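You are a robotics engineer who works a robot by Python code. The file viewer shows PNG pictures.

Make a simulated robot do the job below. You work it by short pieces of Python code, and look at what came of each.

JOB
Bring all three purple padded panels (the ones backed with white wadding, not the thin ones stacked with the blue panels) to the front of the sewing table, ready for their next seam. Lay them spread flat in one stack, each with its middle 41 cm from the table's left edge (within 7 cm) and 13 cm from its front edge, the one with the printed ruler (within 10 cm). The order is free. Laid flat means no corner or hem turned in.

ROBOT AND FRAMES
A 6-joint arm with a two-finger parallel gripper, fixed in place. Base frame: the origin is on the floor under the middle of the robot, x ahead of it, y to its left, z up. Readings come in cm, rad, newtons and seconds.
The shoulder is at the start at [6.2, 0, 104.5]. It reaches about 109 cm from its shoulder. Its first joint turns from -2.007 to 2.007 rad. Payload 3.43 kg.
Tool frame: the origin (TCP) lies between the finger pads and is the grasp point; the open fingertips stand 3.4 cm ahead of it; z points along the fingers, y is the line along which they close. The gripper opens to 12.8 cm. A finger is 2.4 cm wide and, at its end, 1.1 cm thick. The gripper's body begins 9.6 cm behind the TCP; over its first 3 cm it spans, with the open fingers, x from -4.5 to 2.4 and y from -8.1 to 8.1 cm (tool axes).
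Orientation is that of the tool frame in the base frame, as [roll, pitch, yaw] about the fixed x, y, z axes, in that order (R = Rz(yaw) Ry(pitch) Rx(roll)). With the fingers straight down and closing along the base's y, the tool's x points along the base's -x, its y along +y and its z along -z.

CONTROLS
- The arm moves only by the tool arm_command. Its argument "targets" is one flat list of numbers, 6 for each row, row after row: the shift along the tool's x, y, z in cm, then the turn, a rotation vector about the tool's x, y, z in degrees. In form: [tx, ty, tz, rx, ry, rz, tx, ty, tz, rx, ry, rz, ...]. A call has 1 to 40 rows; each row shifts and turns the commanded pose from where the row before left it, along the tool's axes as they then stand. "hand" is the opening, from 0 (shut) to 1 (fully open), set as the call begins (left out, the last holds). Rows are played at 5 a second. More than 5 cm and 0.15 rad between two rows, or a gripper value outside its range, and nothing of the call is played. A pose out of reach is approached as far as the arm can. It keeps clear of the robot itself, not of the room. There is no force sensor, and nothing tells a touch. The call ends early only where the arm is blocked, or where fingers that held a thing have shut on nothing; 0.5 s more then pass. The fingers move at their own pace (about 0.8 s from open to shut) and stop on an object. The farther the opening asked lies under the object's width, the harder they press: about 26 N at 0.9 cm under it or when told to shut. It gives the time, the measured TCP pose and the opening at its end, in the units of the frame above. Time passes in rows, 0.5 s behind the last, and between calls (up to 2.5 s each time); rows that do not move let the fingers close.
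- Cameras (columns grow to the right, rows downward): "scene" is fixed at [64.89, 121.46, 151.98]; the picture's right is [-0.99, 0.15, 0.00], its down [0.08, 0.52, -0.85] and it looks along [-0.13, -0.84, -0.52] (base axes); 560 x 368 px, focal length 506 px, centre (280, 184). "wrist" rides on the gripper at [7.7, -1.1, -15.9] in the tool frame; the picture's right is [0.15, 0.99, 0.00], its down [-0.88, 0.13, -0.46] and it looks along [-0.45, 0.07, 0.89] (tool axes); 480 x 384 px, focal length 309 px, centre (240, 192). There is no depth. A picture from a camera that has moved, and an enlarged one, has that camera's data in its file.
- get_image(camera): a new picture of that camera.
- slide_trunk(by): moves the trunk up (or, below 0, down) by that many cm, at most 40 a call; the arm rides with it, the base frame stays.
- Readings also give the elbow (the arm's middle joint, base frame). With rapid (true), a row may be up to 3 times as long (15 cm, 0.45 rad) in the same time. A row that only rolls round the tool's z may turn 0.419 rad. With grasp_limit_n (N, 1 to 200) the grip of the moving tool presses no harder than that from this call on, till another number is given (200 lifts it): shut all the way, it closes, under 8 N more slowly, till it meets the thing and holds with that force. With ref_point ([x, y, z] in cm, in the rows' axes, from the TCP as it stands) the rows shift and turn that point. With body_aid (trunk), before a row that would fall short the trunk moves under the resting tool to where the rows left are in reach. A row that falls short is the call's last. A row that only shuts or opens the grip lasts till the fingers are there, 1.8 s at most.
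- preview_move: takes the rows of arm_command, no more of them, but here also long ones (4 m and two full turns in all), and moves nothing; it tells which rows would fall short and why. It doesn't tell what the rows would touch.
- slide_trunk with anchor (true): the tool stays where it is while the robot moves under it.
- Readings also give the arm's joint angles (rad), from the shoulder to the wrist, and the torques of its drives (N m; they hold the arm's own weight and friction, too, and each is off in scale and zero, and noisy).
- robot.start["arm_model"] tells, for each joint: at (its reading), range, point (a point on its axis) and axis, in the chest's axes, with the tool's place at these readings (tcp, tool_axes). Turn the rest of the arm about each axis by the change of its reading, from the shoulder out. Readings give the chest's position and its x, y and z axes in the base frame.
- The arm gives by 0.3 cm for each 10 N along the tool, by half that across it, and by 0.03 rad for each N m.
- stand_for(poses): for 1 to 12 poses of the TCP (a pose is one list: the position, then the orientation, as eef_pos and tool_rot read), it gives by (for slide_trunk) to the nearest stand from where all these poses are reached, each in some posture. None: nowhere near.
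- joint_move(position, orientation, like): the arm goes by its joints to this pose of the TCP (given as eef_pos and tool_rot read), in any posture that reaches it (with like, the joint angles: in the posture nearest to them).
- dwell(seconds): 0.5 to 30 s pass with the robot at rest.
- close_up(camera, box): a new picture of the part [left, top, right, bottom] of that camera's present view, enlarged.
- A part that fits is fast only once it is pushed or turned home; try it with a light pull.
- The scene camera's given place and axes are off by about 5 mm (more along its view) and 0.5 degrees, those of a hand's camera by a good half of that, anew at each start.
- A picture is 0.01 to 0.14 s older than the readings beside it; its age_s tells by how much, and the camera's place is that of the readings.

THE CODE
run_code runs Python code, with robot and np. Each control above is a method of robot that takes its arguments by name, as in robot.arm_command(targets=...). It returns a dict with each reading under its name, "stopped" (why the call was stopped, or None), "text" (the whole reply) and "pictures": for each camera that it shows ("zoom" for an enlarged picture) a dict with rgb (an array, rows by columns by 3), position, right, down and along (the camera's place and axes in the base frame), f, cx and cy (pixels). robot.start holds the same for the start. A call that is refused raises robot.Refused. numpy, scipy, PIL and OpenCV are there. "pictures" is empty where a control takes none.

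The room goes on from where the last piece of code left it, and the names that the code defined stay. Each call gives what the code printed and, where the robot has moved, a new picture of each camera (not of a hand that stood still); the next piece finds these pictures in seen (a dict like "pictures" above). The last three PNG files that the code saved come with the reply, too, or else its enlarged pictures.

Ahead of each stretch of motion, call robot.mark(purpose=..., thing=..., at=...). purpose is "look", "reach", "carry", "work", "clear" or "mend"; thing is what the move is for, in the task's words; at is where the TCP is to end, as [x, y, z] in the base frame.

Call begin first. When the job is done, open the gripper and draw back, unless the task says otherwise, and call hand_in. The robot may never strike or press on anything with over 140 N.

Request:
begin()

```text
The code runs in /workdir/runs/start0.
t: 0.0
eef_pos: [27.59, 44.23, 107.31]
tool_rot: [3.141, 0.0, -3.141]
opening: 12.8
joint angles: [-1.119, 0.117, 0.0, 1.871, 0.0, 1.154, 1.119]
joint torques: [-0.38, -18.72, -0.47, -11.67, -0.05, -0.2, -0.07]
elbow: [10.33, 8.09, 145.71]
trunk travel left (down, up): [-56.0, 23.0]
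chest position: [6.26, -0.03, 104.46]
chest axes: [[1.0, 0.0, 0.0], [0.0, 1.0, -0.0001], [0.0, 0.0001, 1.0]]
at 0 s; pictures: scene, wrist
```

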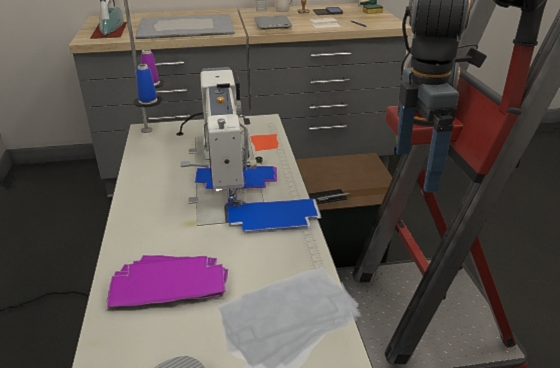

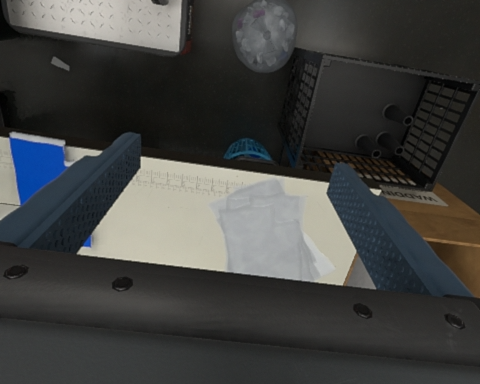

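```python
from PIL import Image
s=robot.start
print({k:v for k,v in s.items() if k not in('pictures',)})
for k,p in s['pictures'].items():
    print(k,{a:b for a,b in p.items() if a!='rgb'})
def save(p,name,scale=1):
    im=Image.fromarray(np.asarray(p['rgb']).astype(np.uint8))
    if scale!=1: im=im.resize((int(im.width*scale),int(im.height*scale)),Image.LANCZOS)
    im.save(name)
save(s['pictures']['scene'],'a.png',2.5)
r=robot.close_up(camera='scene',box=[90,230,250,335])
print(r['text']);z1=r['pictures']['zoom'];print({a:b for a,b in z1.items() if a!='rgb'},z1['rgb'].shape)
save(z1,'b.png',1.5)
r=robot.close_up(camera='scene',box=[170,120,350,240])
z2=r['pictures']['zoom'];save(z2,'c.png',1.5)
```

```text
{'stopped': None, 'text': 't: 0.0\neef_pos: [27.59, 44.23, 107.31]\ntool_rot: [3.141, 0.0, -3.141]\nopening: 12.8\njoint angles: [-1.119, 0.117, 0.0, 1.871, 0.0, 1.154, 1.119]\njoint torques: [-0.38, -18.72, -0.47, -11.67, -0.05, -0.2, -0.07]\nelbow: [10.33, 8.09, 145.71]\ntrunk travel left (down, up): [-56.0, 23.0]\nchest position: [6.26, -0.03, 104.46]\nchest axes: [[1.0, 0.0, 0.0], [0.0, 1.0, -0.0001], [0.0, 0.0001, 1.0]]', 't': 0.0, 'eef_pos': [27.59, 44.23, 107.31], 'tool_rot': [3.141, 0.0, -3.141], 'opening': 12.8, 'joint angles': [-1.119, 0.117, 0.0, 1.871, 0.0, 1.154, 1.119], 'joint torques': [-0.38, -18.72, -0.47, -11.67, -0.05, -0.2, -0.07], 'elbow': [10.33, 8.09, 145.71], 'trunk travel left (down, up)': [-56.0, 23.0], 'chest position': [6.26, -0.03, 104.46], 'chest axes': [[1.0, 0.0, 0.0], [0.0, 1.0, -0.0001], [0.0, 0.0001, 1.0]], 'arm_model': {'at': [-1.11823, 0.11694, 0.0, 1.87134, 0.0, 1.15349, 1.11823], 'range': [[-1.95477, 1.95477], [-0.31416, 2.70526], [0.0, 0.0], [0.03491, 2.56563], [-2.86234, 2.86234], [-2.00713, 2.00713], [-3.00197, 3.00197]], 'point':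 [[0.0, -0.01, -9.99], [0.0, -0.01, 0.01], [0.64, 1.31, 12.52], [3.92, 8.06, 41.24], [10.02, 20.6, 39.55], [21.44, 44.09, 27.98], [21.44, 44.09, 20.98]], 'axis': [[0.0, 0.0001, -1.0], [-0.8993, 0.4373, 0.0], [0.0, 0.0, 0.0], [-0.8993, 0.4373, 0.0], [0.3997, 0.8222, -0.4053], [-0.8993, 0.4372, 0.0], [0.0, 0.0001, -1.0]], 'slides': [False, False, False, False, False, False, False], 'tcp': [21.44, 44.09, 2.88], 'tool_axes': [[-1.0, -0.0001, 0.0], [-0.0001, 1.0, 0.0001], [0.0, 0.0001, -1.0]]}}
scene {'position': array([ 64.89, 121.46, 151.98]), 'right': array([-0.988 ,  0.1546,  0.    ]), 'down': array([ 0.0806,  0.5154, -0.8531]), 'along': array([-0.1319, -0.8429, -0.5217]), 'f': 505.5, 'cx': 280.0, 'cy': 184.0, 'age_s': 0.096}
wrist {'position': array([ 19.93,  43.08, 123.21]), 'right': array([-1.457e-01,  9.893e-01,  2.000e-04]), 'down': array([0.8813, 0.1297, 0.4543]), 'along': array([ 0.4494,  0.0663, -0.8908]), 'f': 309.2, 'cx': 240.0, 'cy': 192.0, 'age_s': 0.124}
3.50 times; it has an f, cx and cy of its own
{'position': array([ 64.89, 121.46, 151.98]), 'right': array([-0.988 ,  0.1546,  0.    ]), 'down': array([ 0.0806,  0.5154, -0.8531]), 'along': array([-0.1319, -0.8429, -0.5217]), 'f': 1769.4, 'cx': 665.0, 'cy': -160.8, 'age_s': 0.096} (368, 560, 3)
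at 0 s; pictures: a.png, b.png, c.png
```

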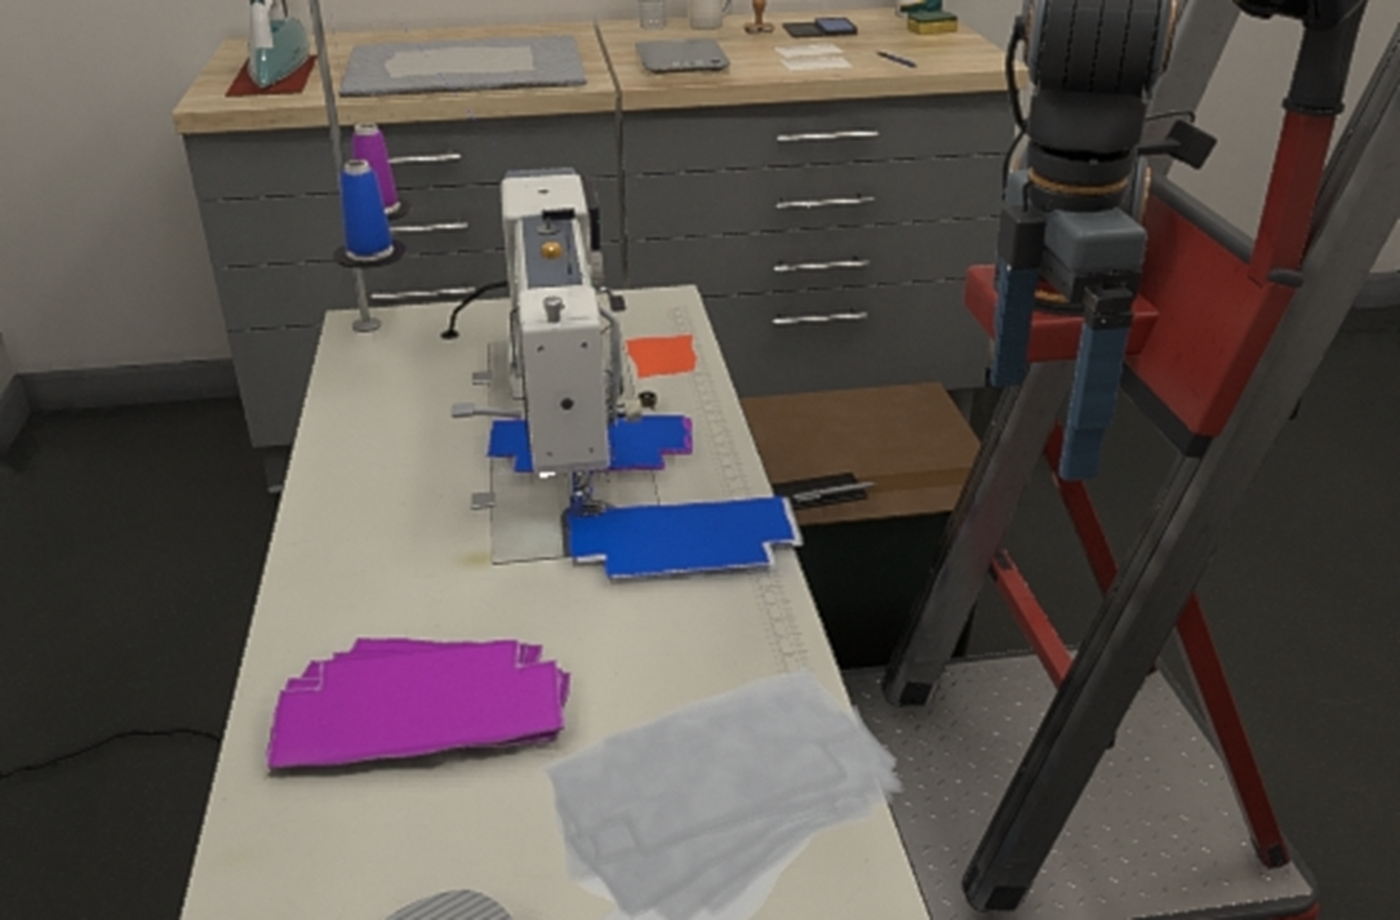

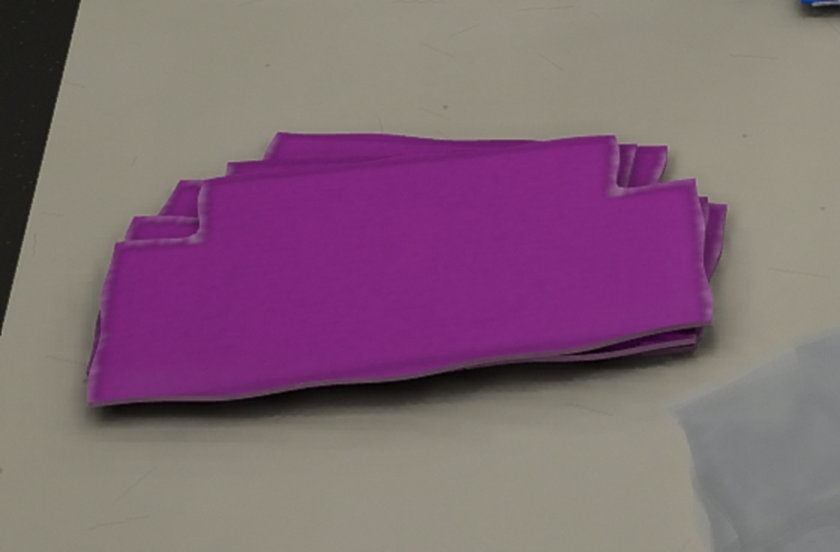

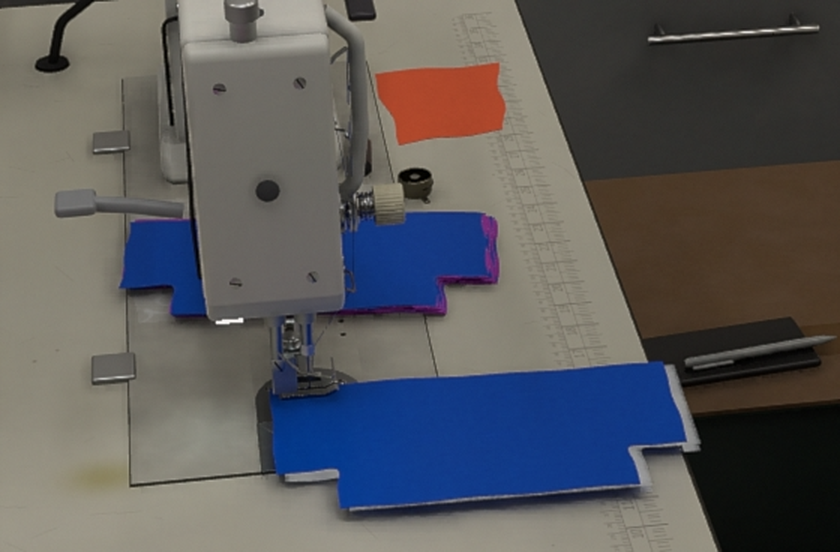

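```python
r=robot.close_up(camera='wrist',box=[0,110,240,302]);w1=r['pictures']['zoom'];save(w1,'a.png',2)
r=robot.close_up(camera='wrist',box=[190,130,430,322]);w2=r['pictures']['zoom'];save(w2,'b.png',2)
r=robot.close_up(camera='scene',box=[190,190,400,368]);z3=r['pictures']['zoom'];save(z3,'c.png',2)
for p in (w1,w2,z3):print({a:b for a,b in p.items() if a!='rgb'},p['rgb'].shape)
```

```text
{'position': array([ 19.93,  43.08, 123.21]), 'right': array([-1.457e-01,  9.893e-01,  2.000e-04]), 'down': array([0.8813, 0.1297, 0.4543]), 'along': array([ 0.4494,  0.0663, -0.8908]), 'f': 618.4, 'cx': 480.0, 'cy': 164.0, 'age_s': 0.124} (384, 480, 3)
{'position': array([ 19.93,  43.08, 123.21]), 'right': array([-1.457e-01,  9.893e-01,  2.000e-04]), 'down': array([0.8813, 0.1297, 0.4543]), 'along': array([ 0.4494,  0.0663, -0.8908]), 'f': 618.4, 'cx': 100.0, 'cy': 124.0, 'age_s': 0.124} (384, 480, 3)
{'position': array([ 64.89, 121.46, 151.98]), 'right': array([-0.988 ,  0.1546,  0.    ]), 'down': array([ 0.0806,  0.5154, -0.8531]), 'along': array([-0.1319, -0.8429, -0.5217]), 'f': 1045.2, 'cx': 249.0, 'cy': -12.4, 'age_s': 0.096} (368, 560, 3)
at 0 s; pictures: a.png, b.png, c.png
```

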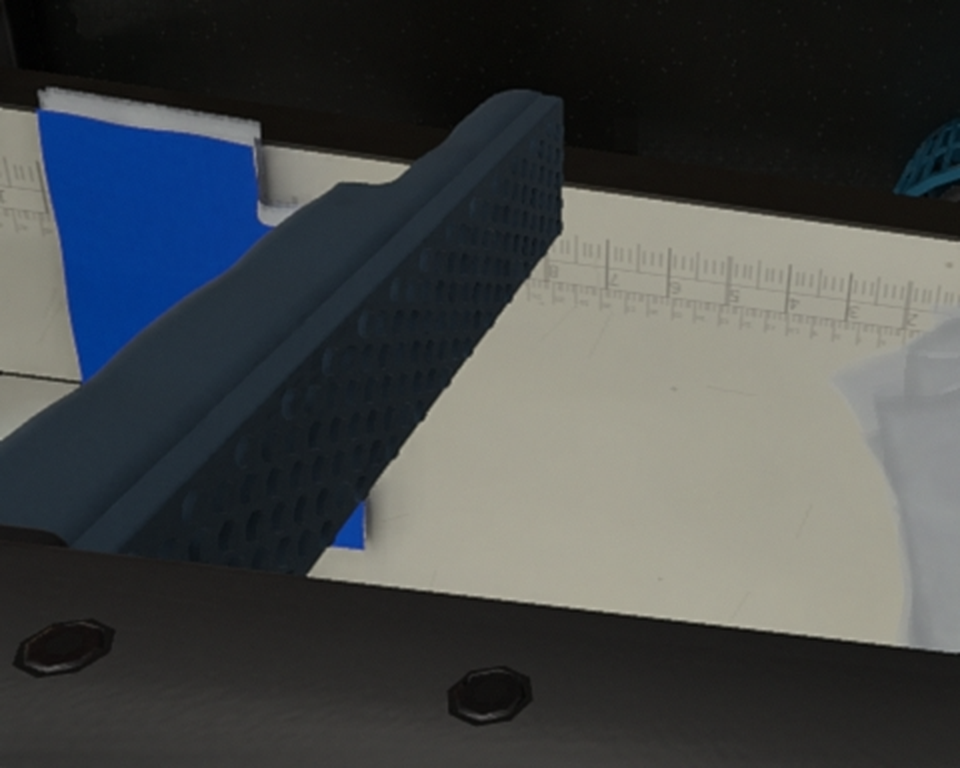

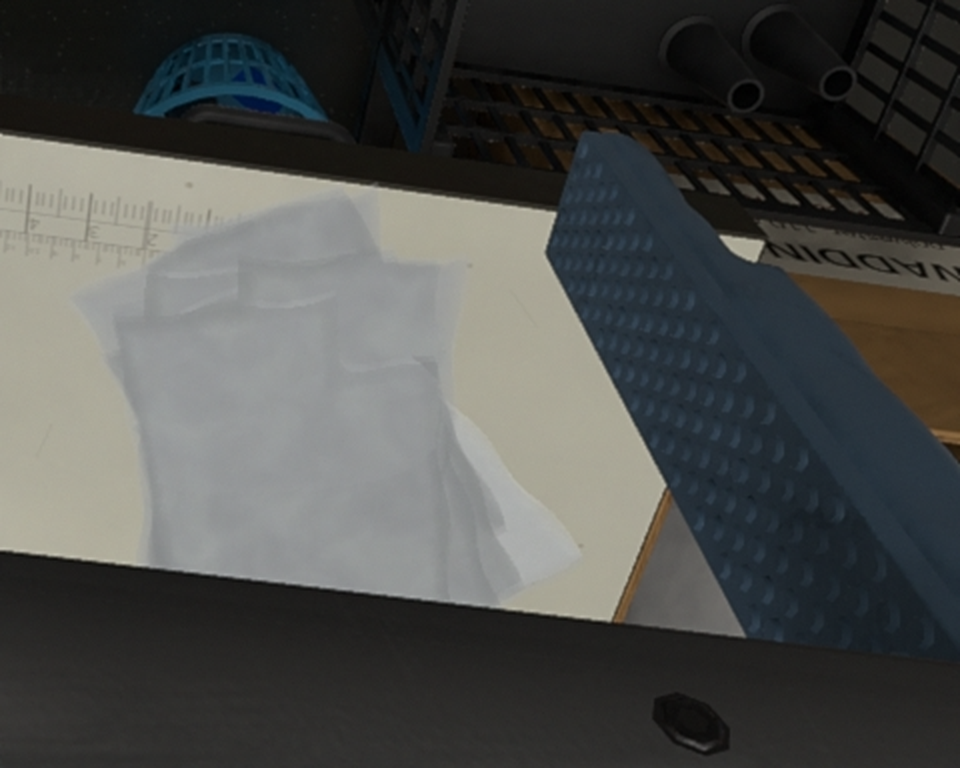

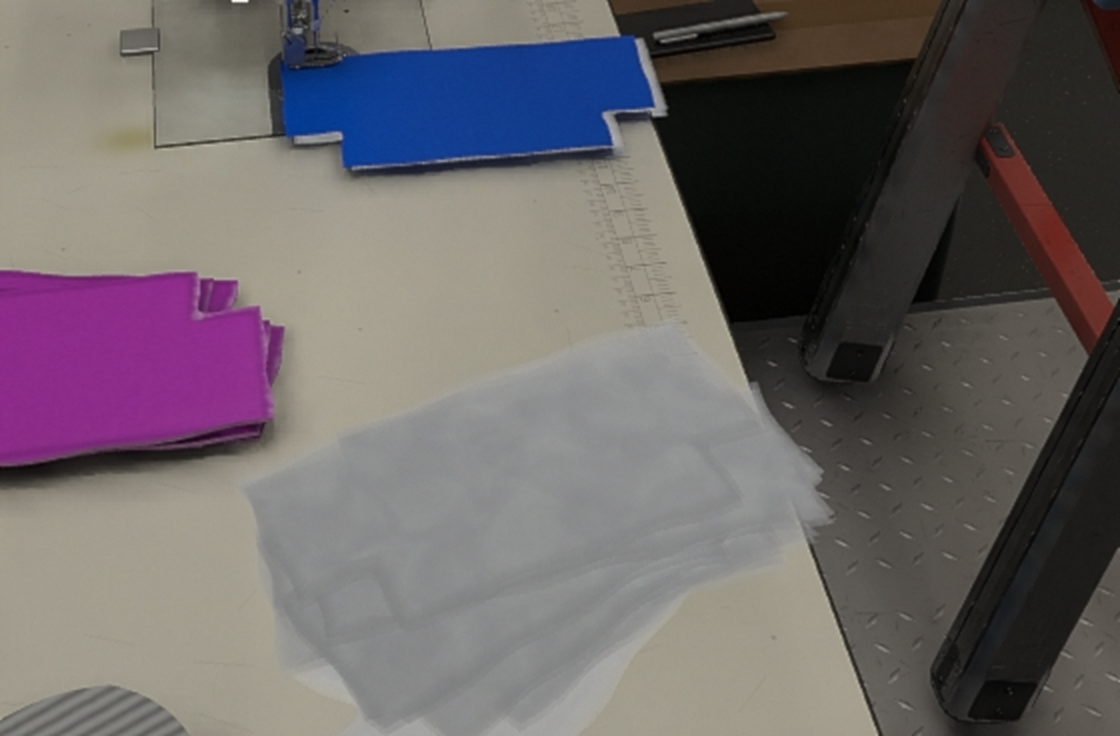

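```python
def ray(p,u,v):
    d=p['along']+p['right']*(u-p['cx'])/p['f']+p['down']*(v-p['cy'])/p['f']
    return np.array(p['position'],float),d/np.linalg.norm(d)
def tri(*obs):
    A=np.zeros((3,3));b=np.zeros(3);R=[]
    for p,u,v in obs:
        o,d=ray(p,u,v);M=np.eye(3)-np.outer(d,d);A+=M;b+=M@o;R.append((o,M))
    x=np.linalg.solve(A,b)
    return x.round(2),[round(float(np.linalg.norm(M@(x-o))),2) for o,M in R]
def onz(p,u,v,z):
    o,d=ray(p,u,v);return (o+d*(z-o[2])/d[2]).round(2)
def proj(p,x):
    d=np.asarray(x,float)-p['position'];zz=d@p['along']
    return np.stack([p['cx']+p['f']*(d@p['right'])/zz,p['cy']+p['f']*(d@p['down'])/zz],-1)
print(tri((w1,20,56),(z3,317.5,18.5)))
print(tri((w1,130,61.5),(z3,333.5,57)))
print(tri((w1,181.5,274),(z3,172,84)))
print(tri((w2,235,132.5),(z3,386.5,318.5)))
sc=s['pictures']['scene'];wr=s['pictures']['wrist']
for z in (74,75,76,77,78):
    print(z)
    print(' front w',onz(w2,0,67,z),onz(w2,275,105,z),onz(w2,381,120,z),' left',onz(w2,333,245,z),onz(w2,306,310,z))
    print(' front s',onz(z3,440,367,z),onz(z3,305,0,z),onz(sc,278,114.5,z),'back',onz(sc,130.5,124.5,z),onz(sc,72.5,367,z))
    print(' ruler',onz(w1,303.5,132,z),onz(w1,454,152,z))
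```

```text
(array([38.66, 10.95, 78.1 ]), [0.05, 0.05])
(array([38.24, 18.62, 77.3 ]), [0.02, 0.02])
(array([58.43, 20.98, 77.16]), [0.04, 0.04])
(array([42.49, 58.26, 76.31]), [0.25, 0.25])
74
 front w [40.6  37.51 74.  ] [40.66 61.7  74.  ] [40.72 71.44 74.  ]  left [54.72 71.58 74.  ] [63.39 71.46 74.  ]
 front s [38.33 62.6  74.  ] [ 3.793e+01 -2.000e-02  7.400e+01] [ 38.07 -54.85  74.  ] back [ 92.81 -54.25  74.  ] [93.32 53.88 74.  ]
 ruler [43.9  31.09 74.  ] [43.91 44.29 74.  ]
75
 front w [40.18 37.62 75.  ] [40.24 61.32 75.  ] [40.29 70.86 75.  ]  left [54.02 71.   75.  ] [62.5  70.88 75.  ]
 front s [38.67 63.35 75.  ] [38.27  1.54 75.  ] [ 38.42 -52.59  75.  ] back [ 92.45 -52.    75.  ] [92.96 54.75 75.  ]
 ruler [43.41 31.33 75.  ] [43.42 44.27 75.  ]
76
 front w [39.76 37.73 76.  ] [39.82 60.94 76.  ] [39.87 70.29 76.  ]  left [53.31 70.42 76.  ] [61.62 70.3  76.  ]
 front s [39.01 64.11 76.  ] [38.62  3.09 76.  ] [ 38.76 -50.33  76.  ] back [ 92.09 -49.75  76.  ] [92.59 55.61 76.  ]
 ruler [42.93 31.58 76.  ] [42.94 44.24 76.  ]
77
 front w [39.34 37.85 77.  ] [39.4  60.56 77.  ] [39.45 69.71 77.  ]  left [52.6  69.85 77.  ] [60.74 69.73 77.  ]
 front s [39.35 64.86 77.  ] [38.97  4.65 77.  ] [ 39.11 -48.07  77.  ] back [ 91.73 -47.49  77.  ] [92.23 56.48 77.  ]
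 ruler [42.44 31.82 77.  ] [42.45 44.22 77.  ]
78
 front w [38.92 37.96 78.  ] [38.97 60.18 78.  ] [39.03 69.13 78.  ]  left [51.9  69.27 78.  ] [59.86 69.15 78.  ]
 front s [39.69 65.62 78.  ] [39.31  6.21 78.  ] [ 39.45 -45.81  78.  ] back [ 91.37 -45.24  78.  ] [91.87 57.35 78.  ]
 ruler [41.95 32.07 78.  ] [41.96 44.2  78.  ]
at 0 s; pictures: none, as the robot has not moved
```

```python
ZT=76.3
for n,(u,v) in dict(a=(90,404),b=(711,322),c=(696,180),d=(617,190),e=(614,136),f=(205,182),g=(200,240),h=(117,243)).items():
    print(n,onz(z1,u/1.5,v/1.5,78),onz(z1,u/1.5,v/1.5,79))
for n,(u,v) in dict(b3=(696,349),c3=(726,205),e3=(667,147),f3=(278,133),h3=(180,181)).items():
    print(n,onz(z1,u/1.5,v/1.5,77))
print('blue',[onz(z3,u/2,v/2,77) for u,v in[(344,168),(618,150),(667,114),(635,37),(283,68)]])
print('grey',[onz(z3,u/2,v/2,76.5) for u,v in[(243,487),(340,437),(600,335),(682,323),(755,383),(832,518),(282,668)]])
r=robot.close_up(camera='scene',box=[160,245,245,310]);z4=r['pictures']['zoom'];save(z4,'a.png',2)
r=robot.close_up(camera='scene',box=[98,252,188,318]);z5=r['pictures']['zoom'];save(z5,'b.png',2)
r=robot.close_up(camera='scene',box=[60,280,260,368]);z6=r['pictures']['zoom'];save(z6,'c.png',2)
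```

```text
a [87.77 43.28 78.  ] [87.46 44.34 79.  ]
b [64.03 42.48 78.  ] [64.04 43.55 79.  ]
c [64.12 33.79 78.  ] [64.13 34.98 79.  ]
d [67.45 33.92 78.  ] [67.41 35.1  79.  ]
e [67.46 30.33 78.  ] [67.42 31.56 79.  ]
f [84.68 30.7  78.  ] [84.41 31.93 79.  ]
g [84.53 34.41 78.  ] [84.27 35.58 79.  ]
h [87.89 34.06 78.  ] [87.58 35.25 79.  ]
b3 [64.71 42.85 77.  ]
c3 [62.94 34.42 77.  ]
e3 [65.23 30.21 77.  ]
f3 [82.09 26.61 77.  ]
h3 [86.02 29.24 77.  ]
blue [array([58.44, 20.71, 77.  ]), array([41.89, 21.46, 77.  ]), array([38.13, 18.24, 77.  ]), array([38.26,  9.38, 77.  ]), array([61.31,  9.45, 77.  ])]
grey [array([65.75, 45.46, 76.5 ]), array([60.7 , 42.73, 76.5 ]), array([46.12, 37.16, 76.5 ]), array([41.52, 36.89, 76.5 ]), array([38.82, 42.12, 76.5 ]), array([37.59, 51.96, 76.5 ]), array([64.6, 56.9, 76.5])]
at 0 s; pictures: a.png, b.png, c.png
```

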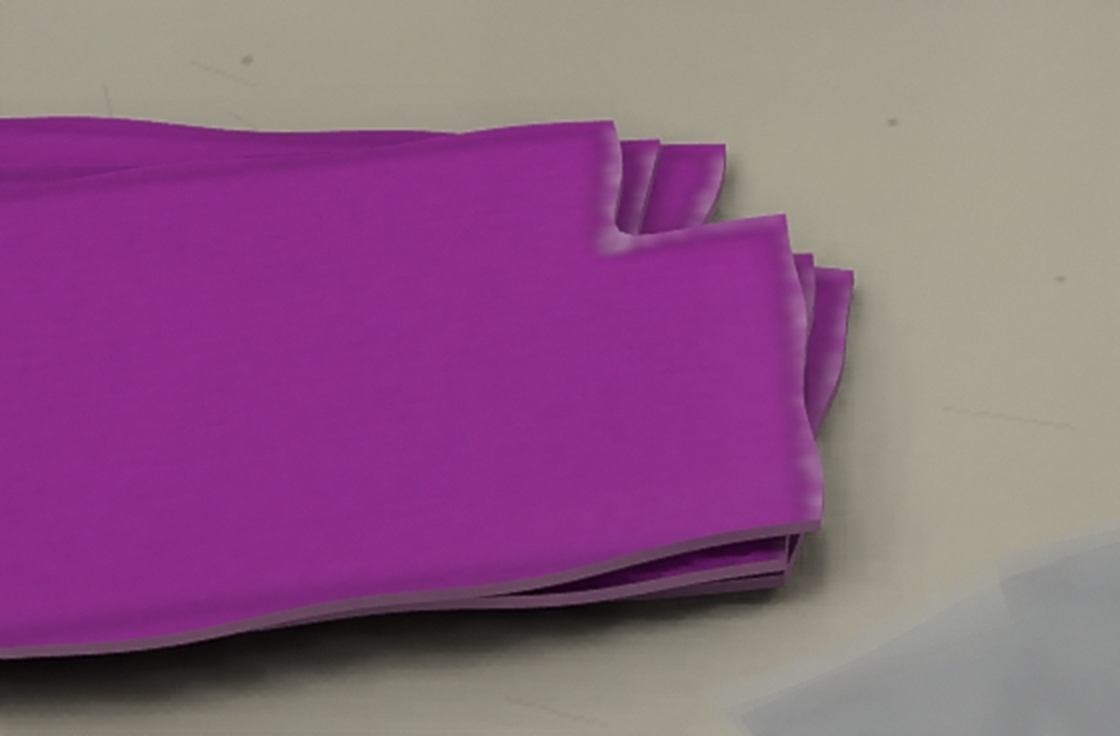

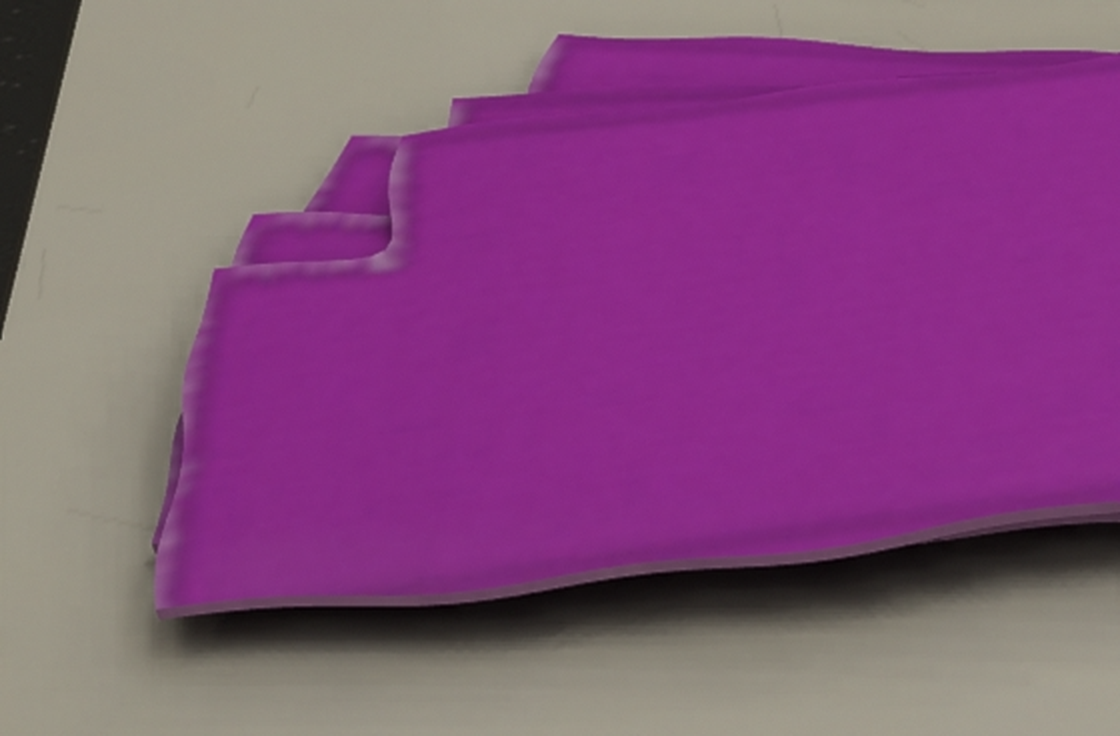

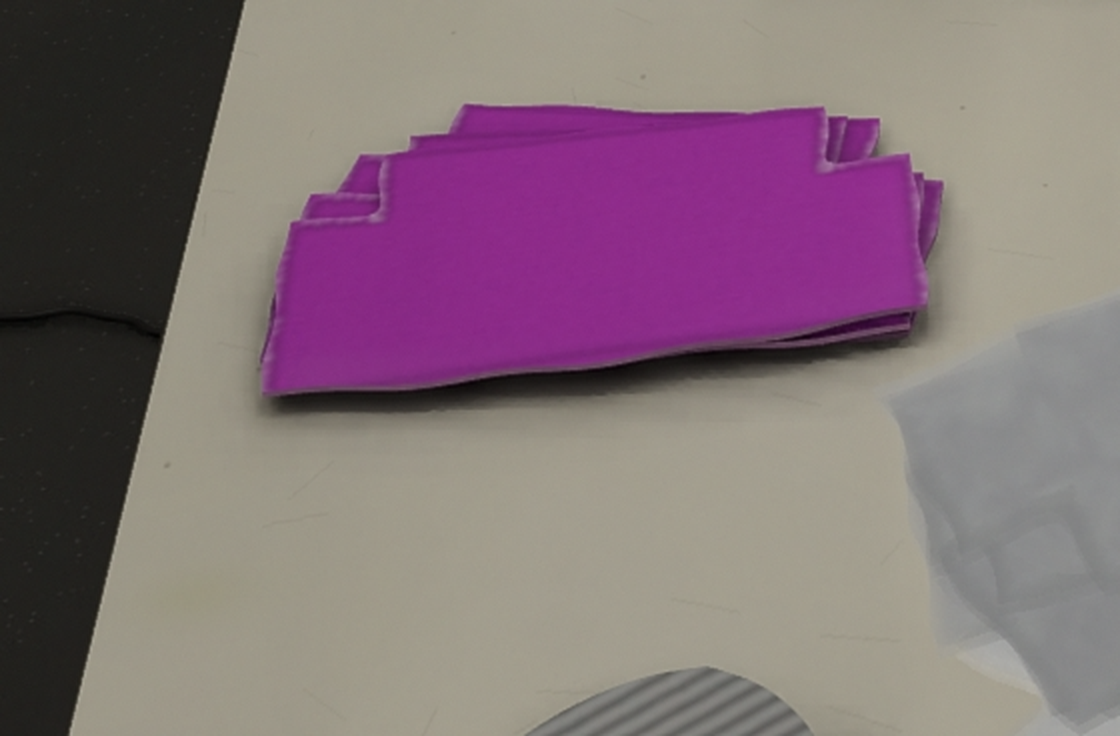

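```python
from scipy.spatial.transform import Rotation as Rot, Slerp
def Rof(r): return Rot.from_euler('xyz',r['tool_rot'])
def Rdown(yaw_deg): return Rot.from_euler('z',yaw_deg,degrees=True)*Rot.from_matrix(np.diag([-1.,1,-1]))
cmd_p=np.array(s['eef_pos'],float);cmd_R=Rdown(0)
def rows_for(poses):
    p,R=cmd_p.copy(),cmd_R;out=[]
    for q,Q in poses:
        out+=list(R.inv().apply(np.asarray(q,float)-p))+list((R.inv()*Q).as_rotvec(degrees=True));p,R=np.asarray(q,float),Q
    return [float(x) for x in out]
def line(q,Q,n,p=None,R=None):
    p=cmd_p if p is None else np.asarray(p,float);R=cmd_R if R is None else R
    sl=Slerp([0,1],Rot.concatenate([R,Q]));o=[]
    for i in range(1,n+1):
        t=i/n;t=t*t*(3-2*t);o.append((p+(np.asarray(q,float)-p)*t,sl(t)))
    return o
log=[]
def play(poses,**kw):
    global cmd_p,cmd_R,last
    last=robot.arm_command(targets=rows_for(poses),**kw)
    cmd_p,cmd_R=np.asarray(poses[-1][0],float),poses[-1][1]
    log.append(last);print(last['text'],'\nstopped',last['stopped'],'cmd',cmd_p.round(2));return last
P=line([69,36.8,86.5],Rdown(-3),16)
pv=robot.preview_move(targets=rows_for(P+[([69,36.8,80],Rdown(-3)),([46,29,80],Rdown(3))]));print(pv['text'])
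```

```text
every row is in reach
at 0 s; pictures: scene, wrist
```

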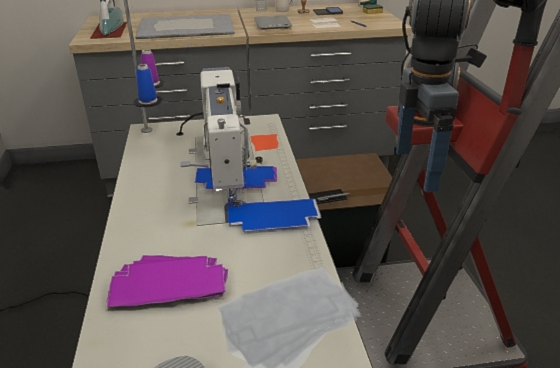

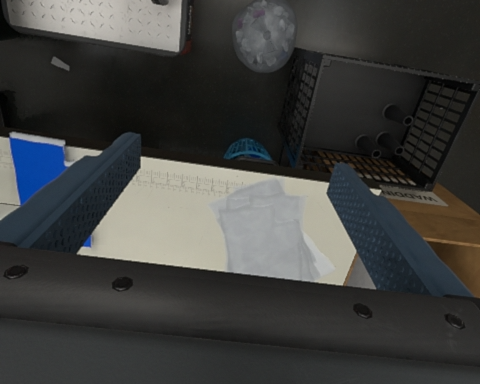

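```python
robot.mark(purpose='reach',thing='purple padded panels',at=[69,36.8,86.5])
play(P,hand=0.45)
def zoom(cam,box,name=None,scale=2):
    p=robot.close_up(camera=cam,box=box)['pictures']['zoom']
    if name: save(p,name,scale)
    return p
wA=robot.get_image(camera='wrist')['pictures']['wrist'];save(wA,'a.png',2.5)
zA=zoom('scene',[130,215,270,307],'b.png')
```

```text
t: 3.6
eef_pos: [69.04, 36.69, 86.48]
tool_rot: [-3.141, -0.003, 3.085]
opening: 5.81
joint angles: [-0.529, 0.852, 0.0, 1.239, 0.003, 1.052, 0.583]
joint torques: [-0.65, -38.35, -0.28, -10.72, -0.19, -0.22, 0.06]
elbow: [35.79, 17.22, 129.12]
joints allow a turn about the tool's z of: [2.443, -3.491]
trunk travel left (down, up): [-56.0, 23.0]
chest position: [6.27, -0.03, 104.46]
chest axes: [[1.0, 0.0, 0.0], [0.0, 1.0, -0.0001], [0.0, 0.0001, 1.0]] 
stopped None cmd [69.  36.8 86.5]
at 4 s; pictures: scene, wrist, a.png, b.png
```

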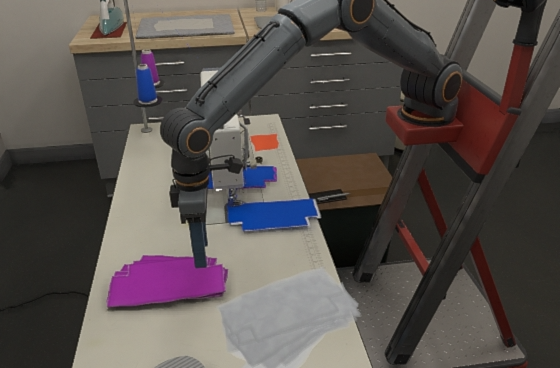

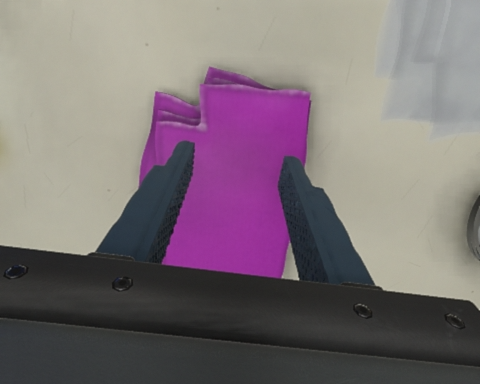

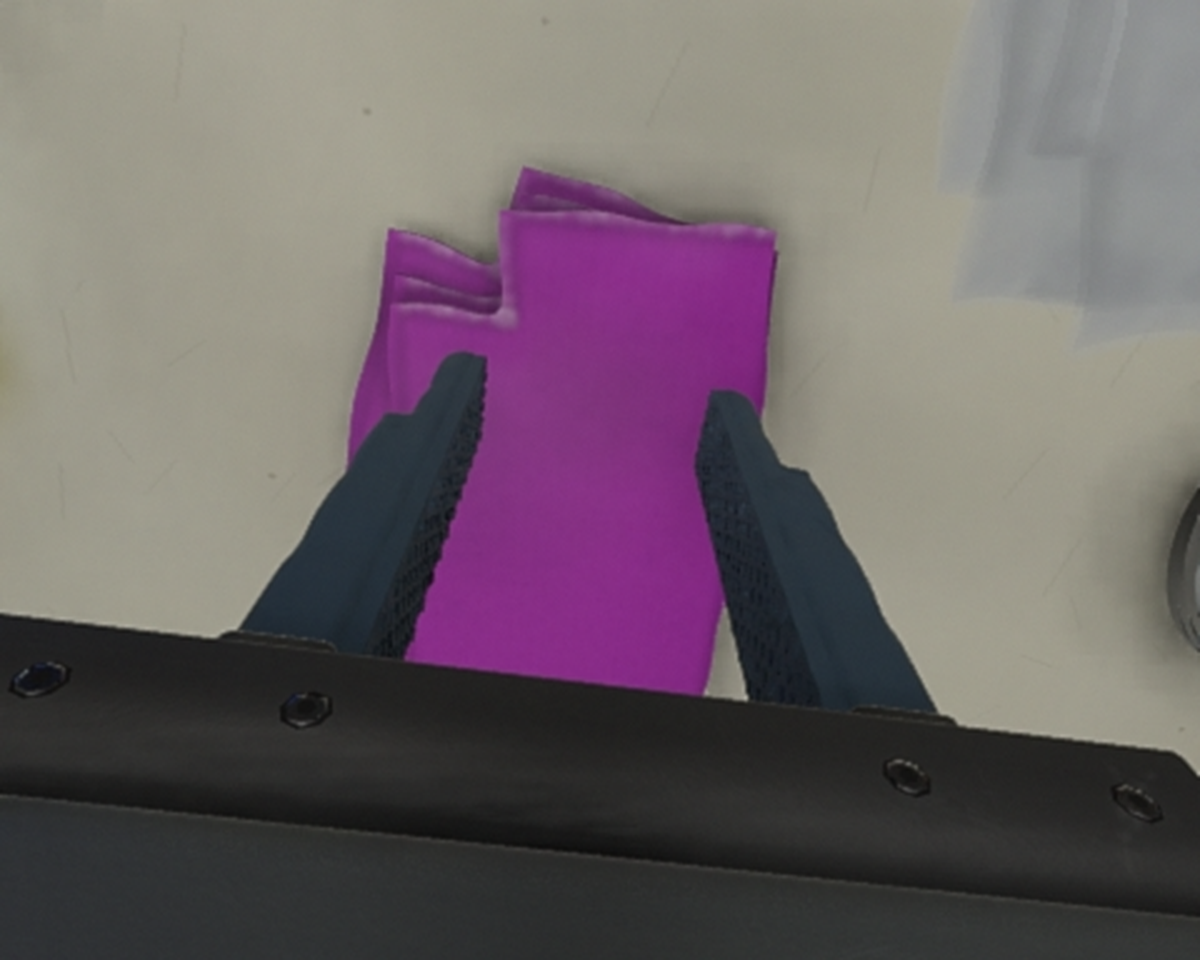

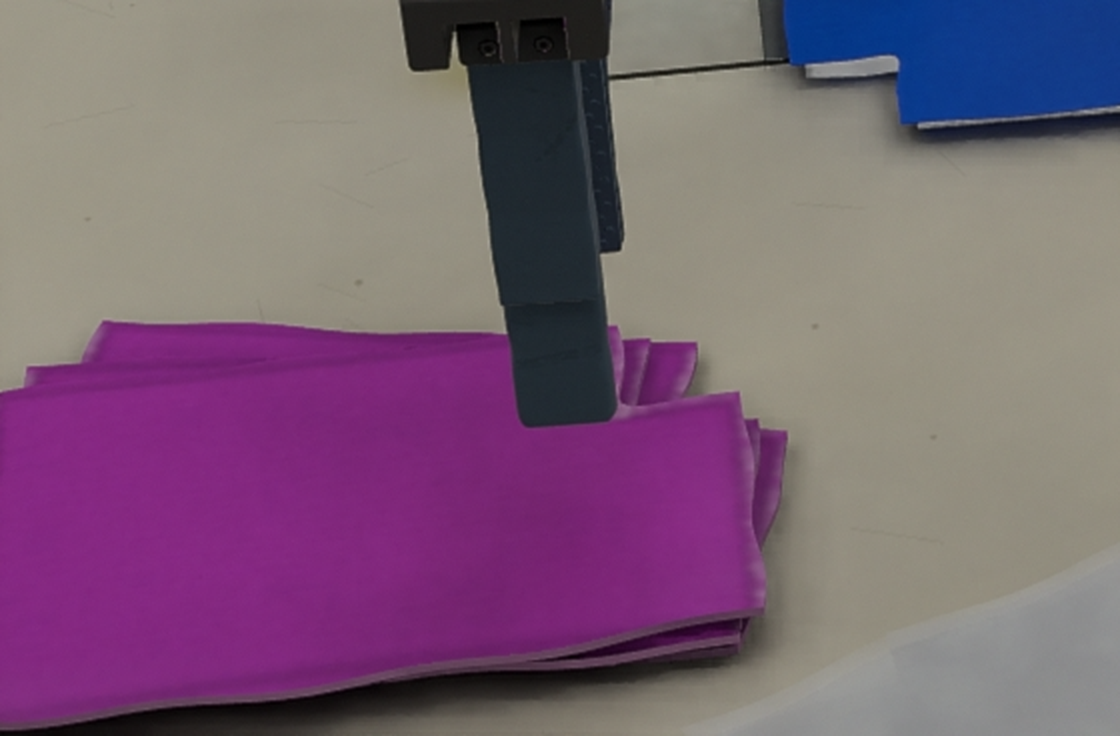

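```python
pairs=dict(spot1=((367,111),(815,326)),spot2=((545,21),(933,437)),spot3=((271,476),(359,282)),
 top_c=((500,211),(739,392)),top_b=((776,231),(765,607)),top_e=((394,304),(617,326)),
 bot_c=((524,166),(787,431)),bot_e=((388,228),(697,343)),mid_e=((397,276),(650,339)),mid_c=((526,195),(758,420)))
for n,(a,b) in pairs.items(): print(n,tri((wA,a[0]/2.5,a[1]/2.5),(zA,b[0]/2,b[1]/2)))
R=Rof(last);p=np.array(last['eef_pos'])
for t in ([1.2,2.9,3.4],[1.2,4.0,3.4],[-1.2,4.0,3.4],[-1.2,2.9,3.4],[1.2,-2.9,3.4],[1.2,-4,3.4]):
    X=p+R.apply(t);print(t,X.round(2),(proj(zA,X)*2).round(),(proj(wA,X)*2.5).round())
print({a:b for a,b in wA.items() if a!='rgb'})
```

```text
spot1 (array([62.17, 28.98, 76.27]), [0.4, 0.4])
spot2 (array([59.27, 34.21, 76.06]), [0.42, 0.42])
spot3 (array([75.11, 24.99, 76.5 ]), [0.24, 0.24])
top_c (array([64.52, 33.31, 77.77]), [0.37, 0.37])
top_b (array([64.36, 41.81, 77.56]), [0.38, 0.38])
top_e (array([67.7 , 30.09, 77.97]), [0.3, 0.3])
bot_c (array([63.28, 33.86, 76.62]), [0.38, 0.38])
bot_e (array([65.55, 29.65, 76.68]), [0.35, 0.35])
mid_e (array([66.87, 30.08, 77.39]), [0.36, 0.36])
mid_c (array([64.05, 34.03, 77.28]), [0.37, 0.37])
[1.2, 2.9, 3.4] [68.   39.65 83.08] [592. 405.] [715. 386.]
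[1.2, 4.0, 3.4] [68.06 40.75 83.08] [590. 433.] [756. 391.]
[-1.2, 4.0, 3.4] [70.45 40.61 83.07] [496. 439.] [735. 471.]
[-1.2, 2.9, 3.4] [70.39 39.52 83.07] [498. 411.] [697. 466.]
[1.2, -2.9, 3.4] [67.67 33.86 83.09] [598. 264.] [497. 355.]
[1.2, -4, 3.4] [67.61 32.76 83.09] [599. 239.] [454. 349.]
{'position': array([ 61.22,  35.97, 102.44]), 'right': array([-9.080e-02,  9.959e-01, -1.000e-04]), 'down': array([0.8869, 0.0809, 0.4548]), 'along': array([ 0.453 ,  0.0412, -0.8906]), 'f': 309.2, 'cx': 240.0, 'cy': 192.0, 'age_s': 0.11}
at 4 s; pictures: none, as the robot has not moved
```

```python
from scipy.optimize import least_squares
def corr(p,c):
    B=np.array([p['right'],p['down'],p['along']]).T
    B2=B@Rot.from_rotvec(c[3:6]).as_matrix()
    q=dict(p);q['position']=p['position']+B@c[:3];q['right'],q['down'],q['along']=B2.T;return q
def isS(p): return abs(p['position'][1]-121.46)<.1
pts={n:[(wA,a[0]/2.5,a[1]/2.5),(zA,b[0]/2,b[1]/2)] for n,(a,b) in pairs.items()}
pts['bl1']=[(w1,20,56),(z3,317.5,18.5)];pts['bl2']=[(w1,130,61.5),(z3,333.5,57)];pts['bl3']=[(w1,181.5,274),(z3,172,84)]
pts['spot4']=[(w2,235,132.5),(z3,386.5,318.5)]
known=[(p+R.apply([0,3.8,3.4]),zA,568/2,425/2),(p+R.apply([1.2,-2.9,3.4]),zA,624/2,250/2),
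       (p+R.apply([1.2,0,3.4]),wA,599/2.5,374/2.5)]
names=list(pts)
def res(x):
    cs,cw,zt=x[:6],x[6:12],x[12];X=x[13:].reshape(-1,3);r=[]
    r+=list(cs/np.array([.4,.4,.7,.006,.006,.006]))+list(cw/np.array([.2,.2,.35,.004,.004,.004]))
    for n,Xi in zip(names,X):
        for pp,u,v in pts[n]: r+=list((proj(corr(pp,cs if isS(pp) else cw),Xi)-[u,v])/1.0)
        if n.startswith('spot'): r.append((Xi[2]-zt)/.01)
    for Xi,pp,u,v in known: r+=list((proj(corr(pp,cs if isS(pp) else cw),Xi)-[u,v])/1.5)
    return np.array(r)
x0=np.r_[np.zeros(12),76.3,np.ravel([tri(*pts[n])[0] for n in names])]
o=least_squares(res,x0);x=o.x;cs,cw=x[:6],x[6:12]
print(o.cost,x[:13].round(4),np.sqrt(np.linalg.inv(o.jac.T@o.jac)[12,12]))
for n,X in zip(names,x[13:].reshape(-1,3)):print(n,X.round(2))
C=lambda p:corr(p,cs if isS(p) else cw)
z=x[12]
print(' front w',onz(C(w2),0,67,z),onz(C(w2),381,120,z),' left',onz(C(w2),333,245,z),onz(C(w2),306,310,z))
print(' front s',onz(C(z3),440,367,z),onz(C(z3),305,0,z),onz(C(sc),278,114.5,z),'back',onz(C(sc),130.5,124.5,z),onz(C(sc),72.5,367,z))
print(' ruler',onz(C(w1),303.5,132,z),onz(C(w1),454,152,z))
for n,(u,v,h) in dict(a=(90,404,1.2),b=(711,322,1.5),e=(614,136,1.6),f=(205,182,1.6),h=(117,243,1.6),f2=(229,164,1),h2=(133,217,1),b3=(696,349,.4),c3=(726,205,.4),e3=(667,147,.4),f3=(278,133,.4),h3=(180,181,.4)).items():
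    print(n,onz(C(z1),u/1.5,v/1.5,z+h))
print('blue',[onz(C(z3),u/2,v/2,z+.6) for u,v in[(344,168),(618,150)]])
print('grey',[onz(C(z3),u/2,v/2,z+.1) for u,v in[(243,487),(340,437),(600,335),(682,323),(755,383)]])
print('grey w',[onz(C(w2),u/2,v/2,z+.1) for u,v in[(72,298),(110,360),(145,480),(140,560)]])
```

```text
5.231932598713287 [-1.81200e-01  3.20000e-03 -2.18000e-02 -3.20000e-03 -3.40000e-03
  5.70000e-03  1.76100e-01 -6.83000e-02 -1.63100e-01 -1.70000e-03
 -1.50000e-03 -7.00000e-04  7.58038e+01] 0.1261896128006346
spot1 [62.49 28.9  75.8 ]
spot2 [59.56 34.3  75.8 ]
spot3 [75.71 24.63 75.8 ]
top_c [64.86 33.31 77.36]
top_b [64.68 41.98 77.33]
top_e [68.12 29.94 77.41]
bot_c [63.61 33.9  76.26]
bot_e [65.92 29.52 76.14]
mid_e [67.26 29.95 76.84]
mid_c [64.39 34.06 76.91]
bl1 [39.14 10.11 77.04]
bl2 [38.69 18.03 76.28]
bl3 [59.09 20.66 76.52]
spot4 [42.96 58.43 75.8 ]
 front w [39.84 37.78 75.8 ] [39.94 70.55 75.8 ]  left [53.48 70.7  75.8 ] [61.87 70.59 75.8 ]
 front s [39.76 64.33 75.8 ] [39.41  3.6  75.8 ] [ 39.58 -49.43  75.8 ] back [ 92.81 -49.69  75.8 ] [93.41 55.53 75.8 ]
 ruler [43.04 31.57 75.8 ] [43.04 44.34 75.8 ]
a [88.79 42.37 77.  ]
b [64.73 42.06 77.3 ]
e [68.17 29.94 77.4 ]
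f [85.53 30.17 77.4 ]
h [88.77 33.52 77.4 ]
f2 [84.78 28.38 76.8 ]
h2 [88.5  31.25 76.8 ]
b3 [65.42 42.33 76.2 ]
c3 [63.64 33.87 76.2 ]
e3 [65.94 29.61 76.2 ]
f3 [82.97 25.83 76.2 ]
h3 [86.94 28.45 76.2 ]
blue [array([59.11, 20.39, 76.4 ]), array([42.53, 21.3 , 76.4 ])]
grey [array([66.47, 45.16, 75.9 ]), array([61.39, 42.45, 75.9 ]), array([46.76, 36.98, 75.9 ]), array([42.15, 36.75, 75.9 ]), array([39.45, 42.  , 75.9 ])]
grey w [array([47.08, 41.49, 75.9 ]), array([50.02, 43.5 , 75.9 ]), array([56.48, 45.91, 75.9 ]), array([61.4 , 46.29, 75.9 ])]
at 4 s; pictures: none, as the robot has not moved
```

```python
ZT=75.8
robot.mark(purpose='reach',thing='purple padded panels',at=[70.2,36.1,80.45])
play(line([70.2,36.1,80.45],Rdown(-3),8))
wB=robot.get_image(camera='wrist')['pictures']['wrist'];save(wB,'a.png',2.5)
zB=zoom('scene',[100,225,240,317],'b.png')
```

```text
t: 5.6
eef_pos: [70.25, 35.92, 80.42]
tool_rot: [3.139, -0.001, 3.088]
opening: 5.78
joint angles: [-0.511, 0.942, 0.0, 1.225, 0.002, 0.974, 0.564]
joint torques: [-0.49, -37.94, 0.0, -10.32, -0.22, -0.07, -0.02]
elbow: [37.81, 18.04, 125.86]
joints allow a turn about the tool's z of: [2.443, -3.491]
trunk travel left (down, up): [-56.0, 23.0]
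chest position: [6.27, -0.03, 104.47]
chest axes: [[1.0, 0.0, 0.0], [0.0, 1.0, -0.0001], [0.0, 0.0001, 1.0]] 
stopped None cmd [70.2  36.1  80.45]
at 6 s; pictures: scene, wrist, a.png, b.png
```

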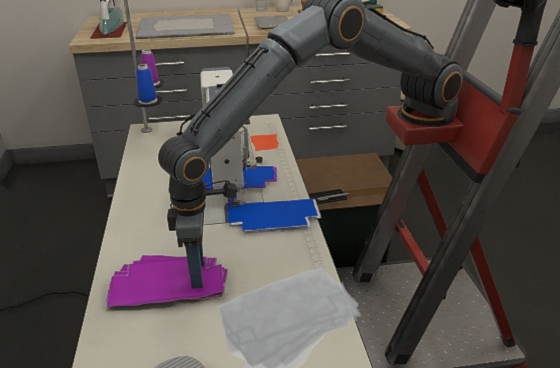

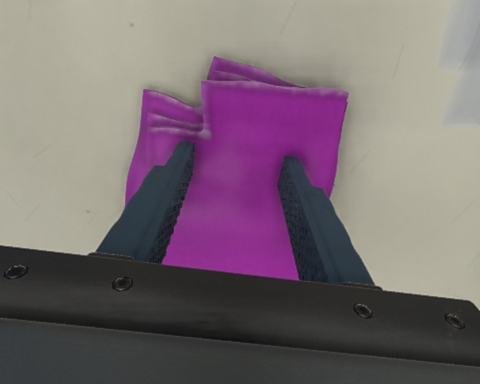

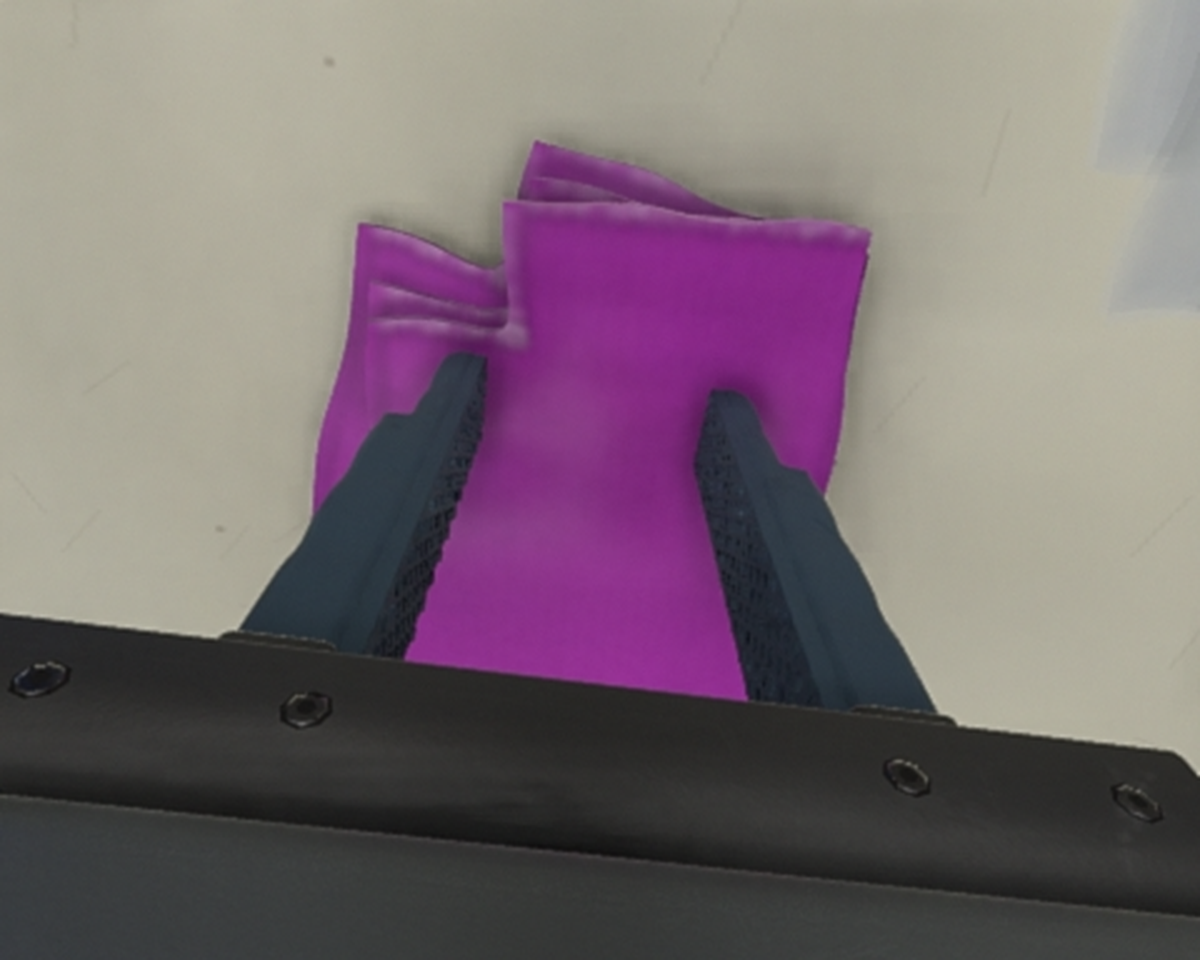

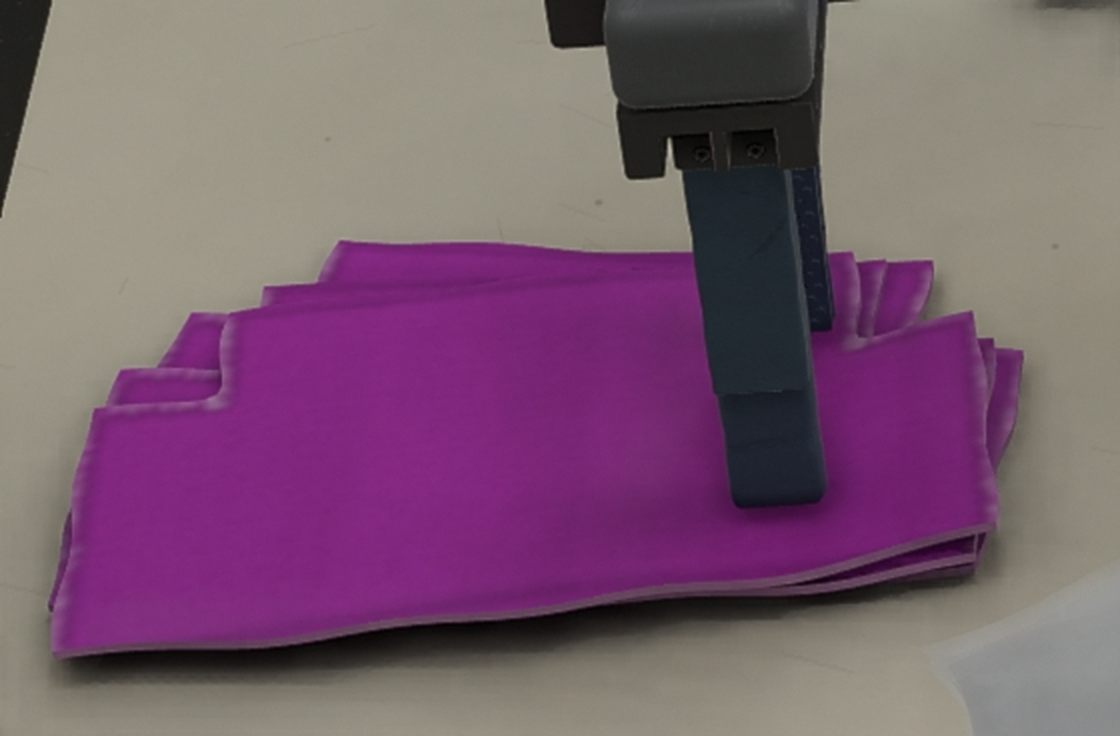

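```python
robot.mark(purpose='carry',thing='purple padded panels',at=[47,30.3,80.25])
q0=[70.2,36.1,80.25]
play([(q0,Rdown(-3))]+line([68.2,35.3,80.25],Rdown(-2.5),5,p=q0))
wC=robot.get_image(camera='wrist')['pictures']['wrist'];save(wC,'a.png',2.5)
zC=zoom('scene',[105,225,245,317],'b.png')
```

```text
t: 7.1
eef_pos: [68.42, 35.16, 80.44]
tool_rot: [3.14, 0.002, 3.098]
opening: 5.78
joint angles: [-0.515, 0.892, 0.0, 1.326, 0.002, 0.92, 0.56]
joint torques: [-0.24, -34.88, 0.12, -9.47, 0.06, -0.08, -0.02]
elbow: [37.11, 17.34, 127.44]
joints allow a turn about the tool's z of: [2.443, -3.491]
trunk travel left (down, up): [-56.0, 23.0]
chest position: [6.26, -0.04, 104.47]
chest axes: [[1.0, 0.0, 0.0001], [0.0, 1.0, 0.0], [-0.0001, 0.0, 1.0]] 
stopped None cmd [68.2  35.3  80.25]
at 7 s; pictures: scene, wrist, a.png, b.png
```

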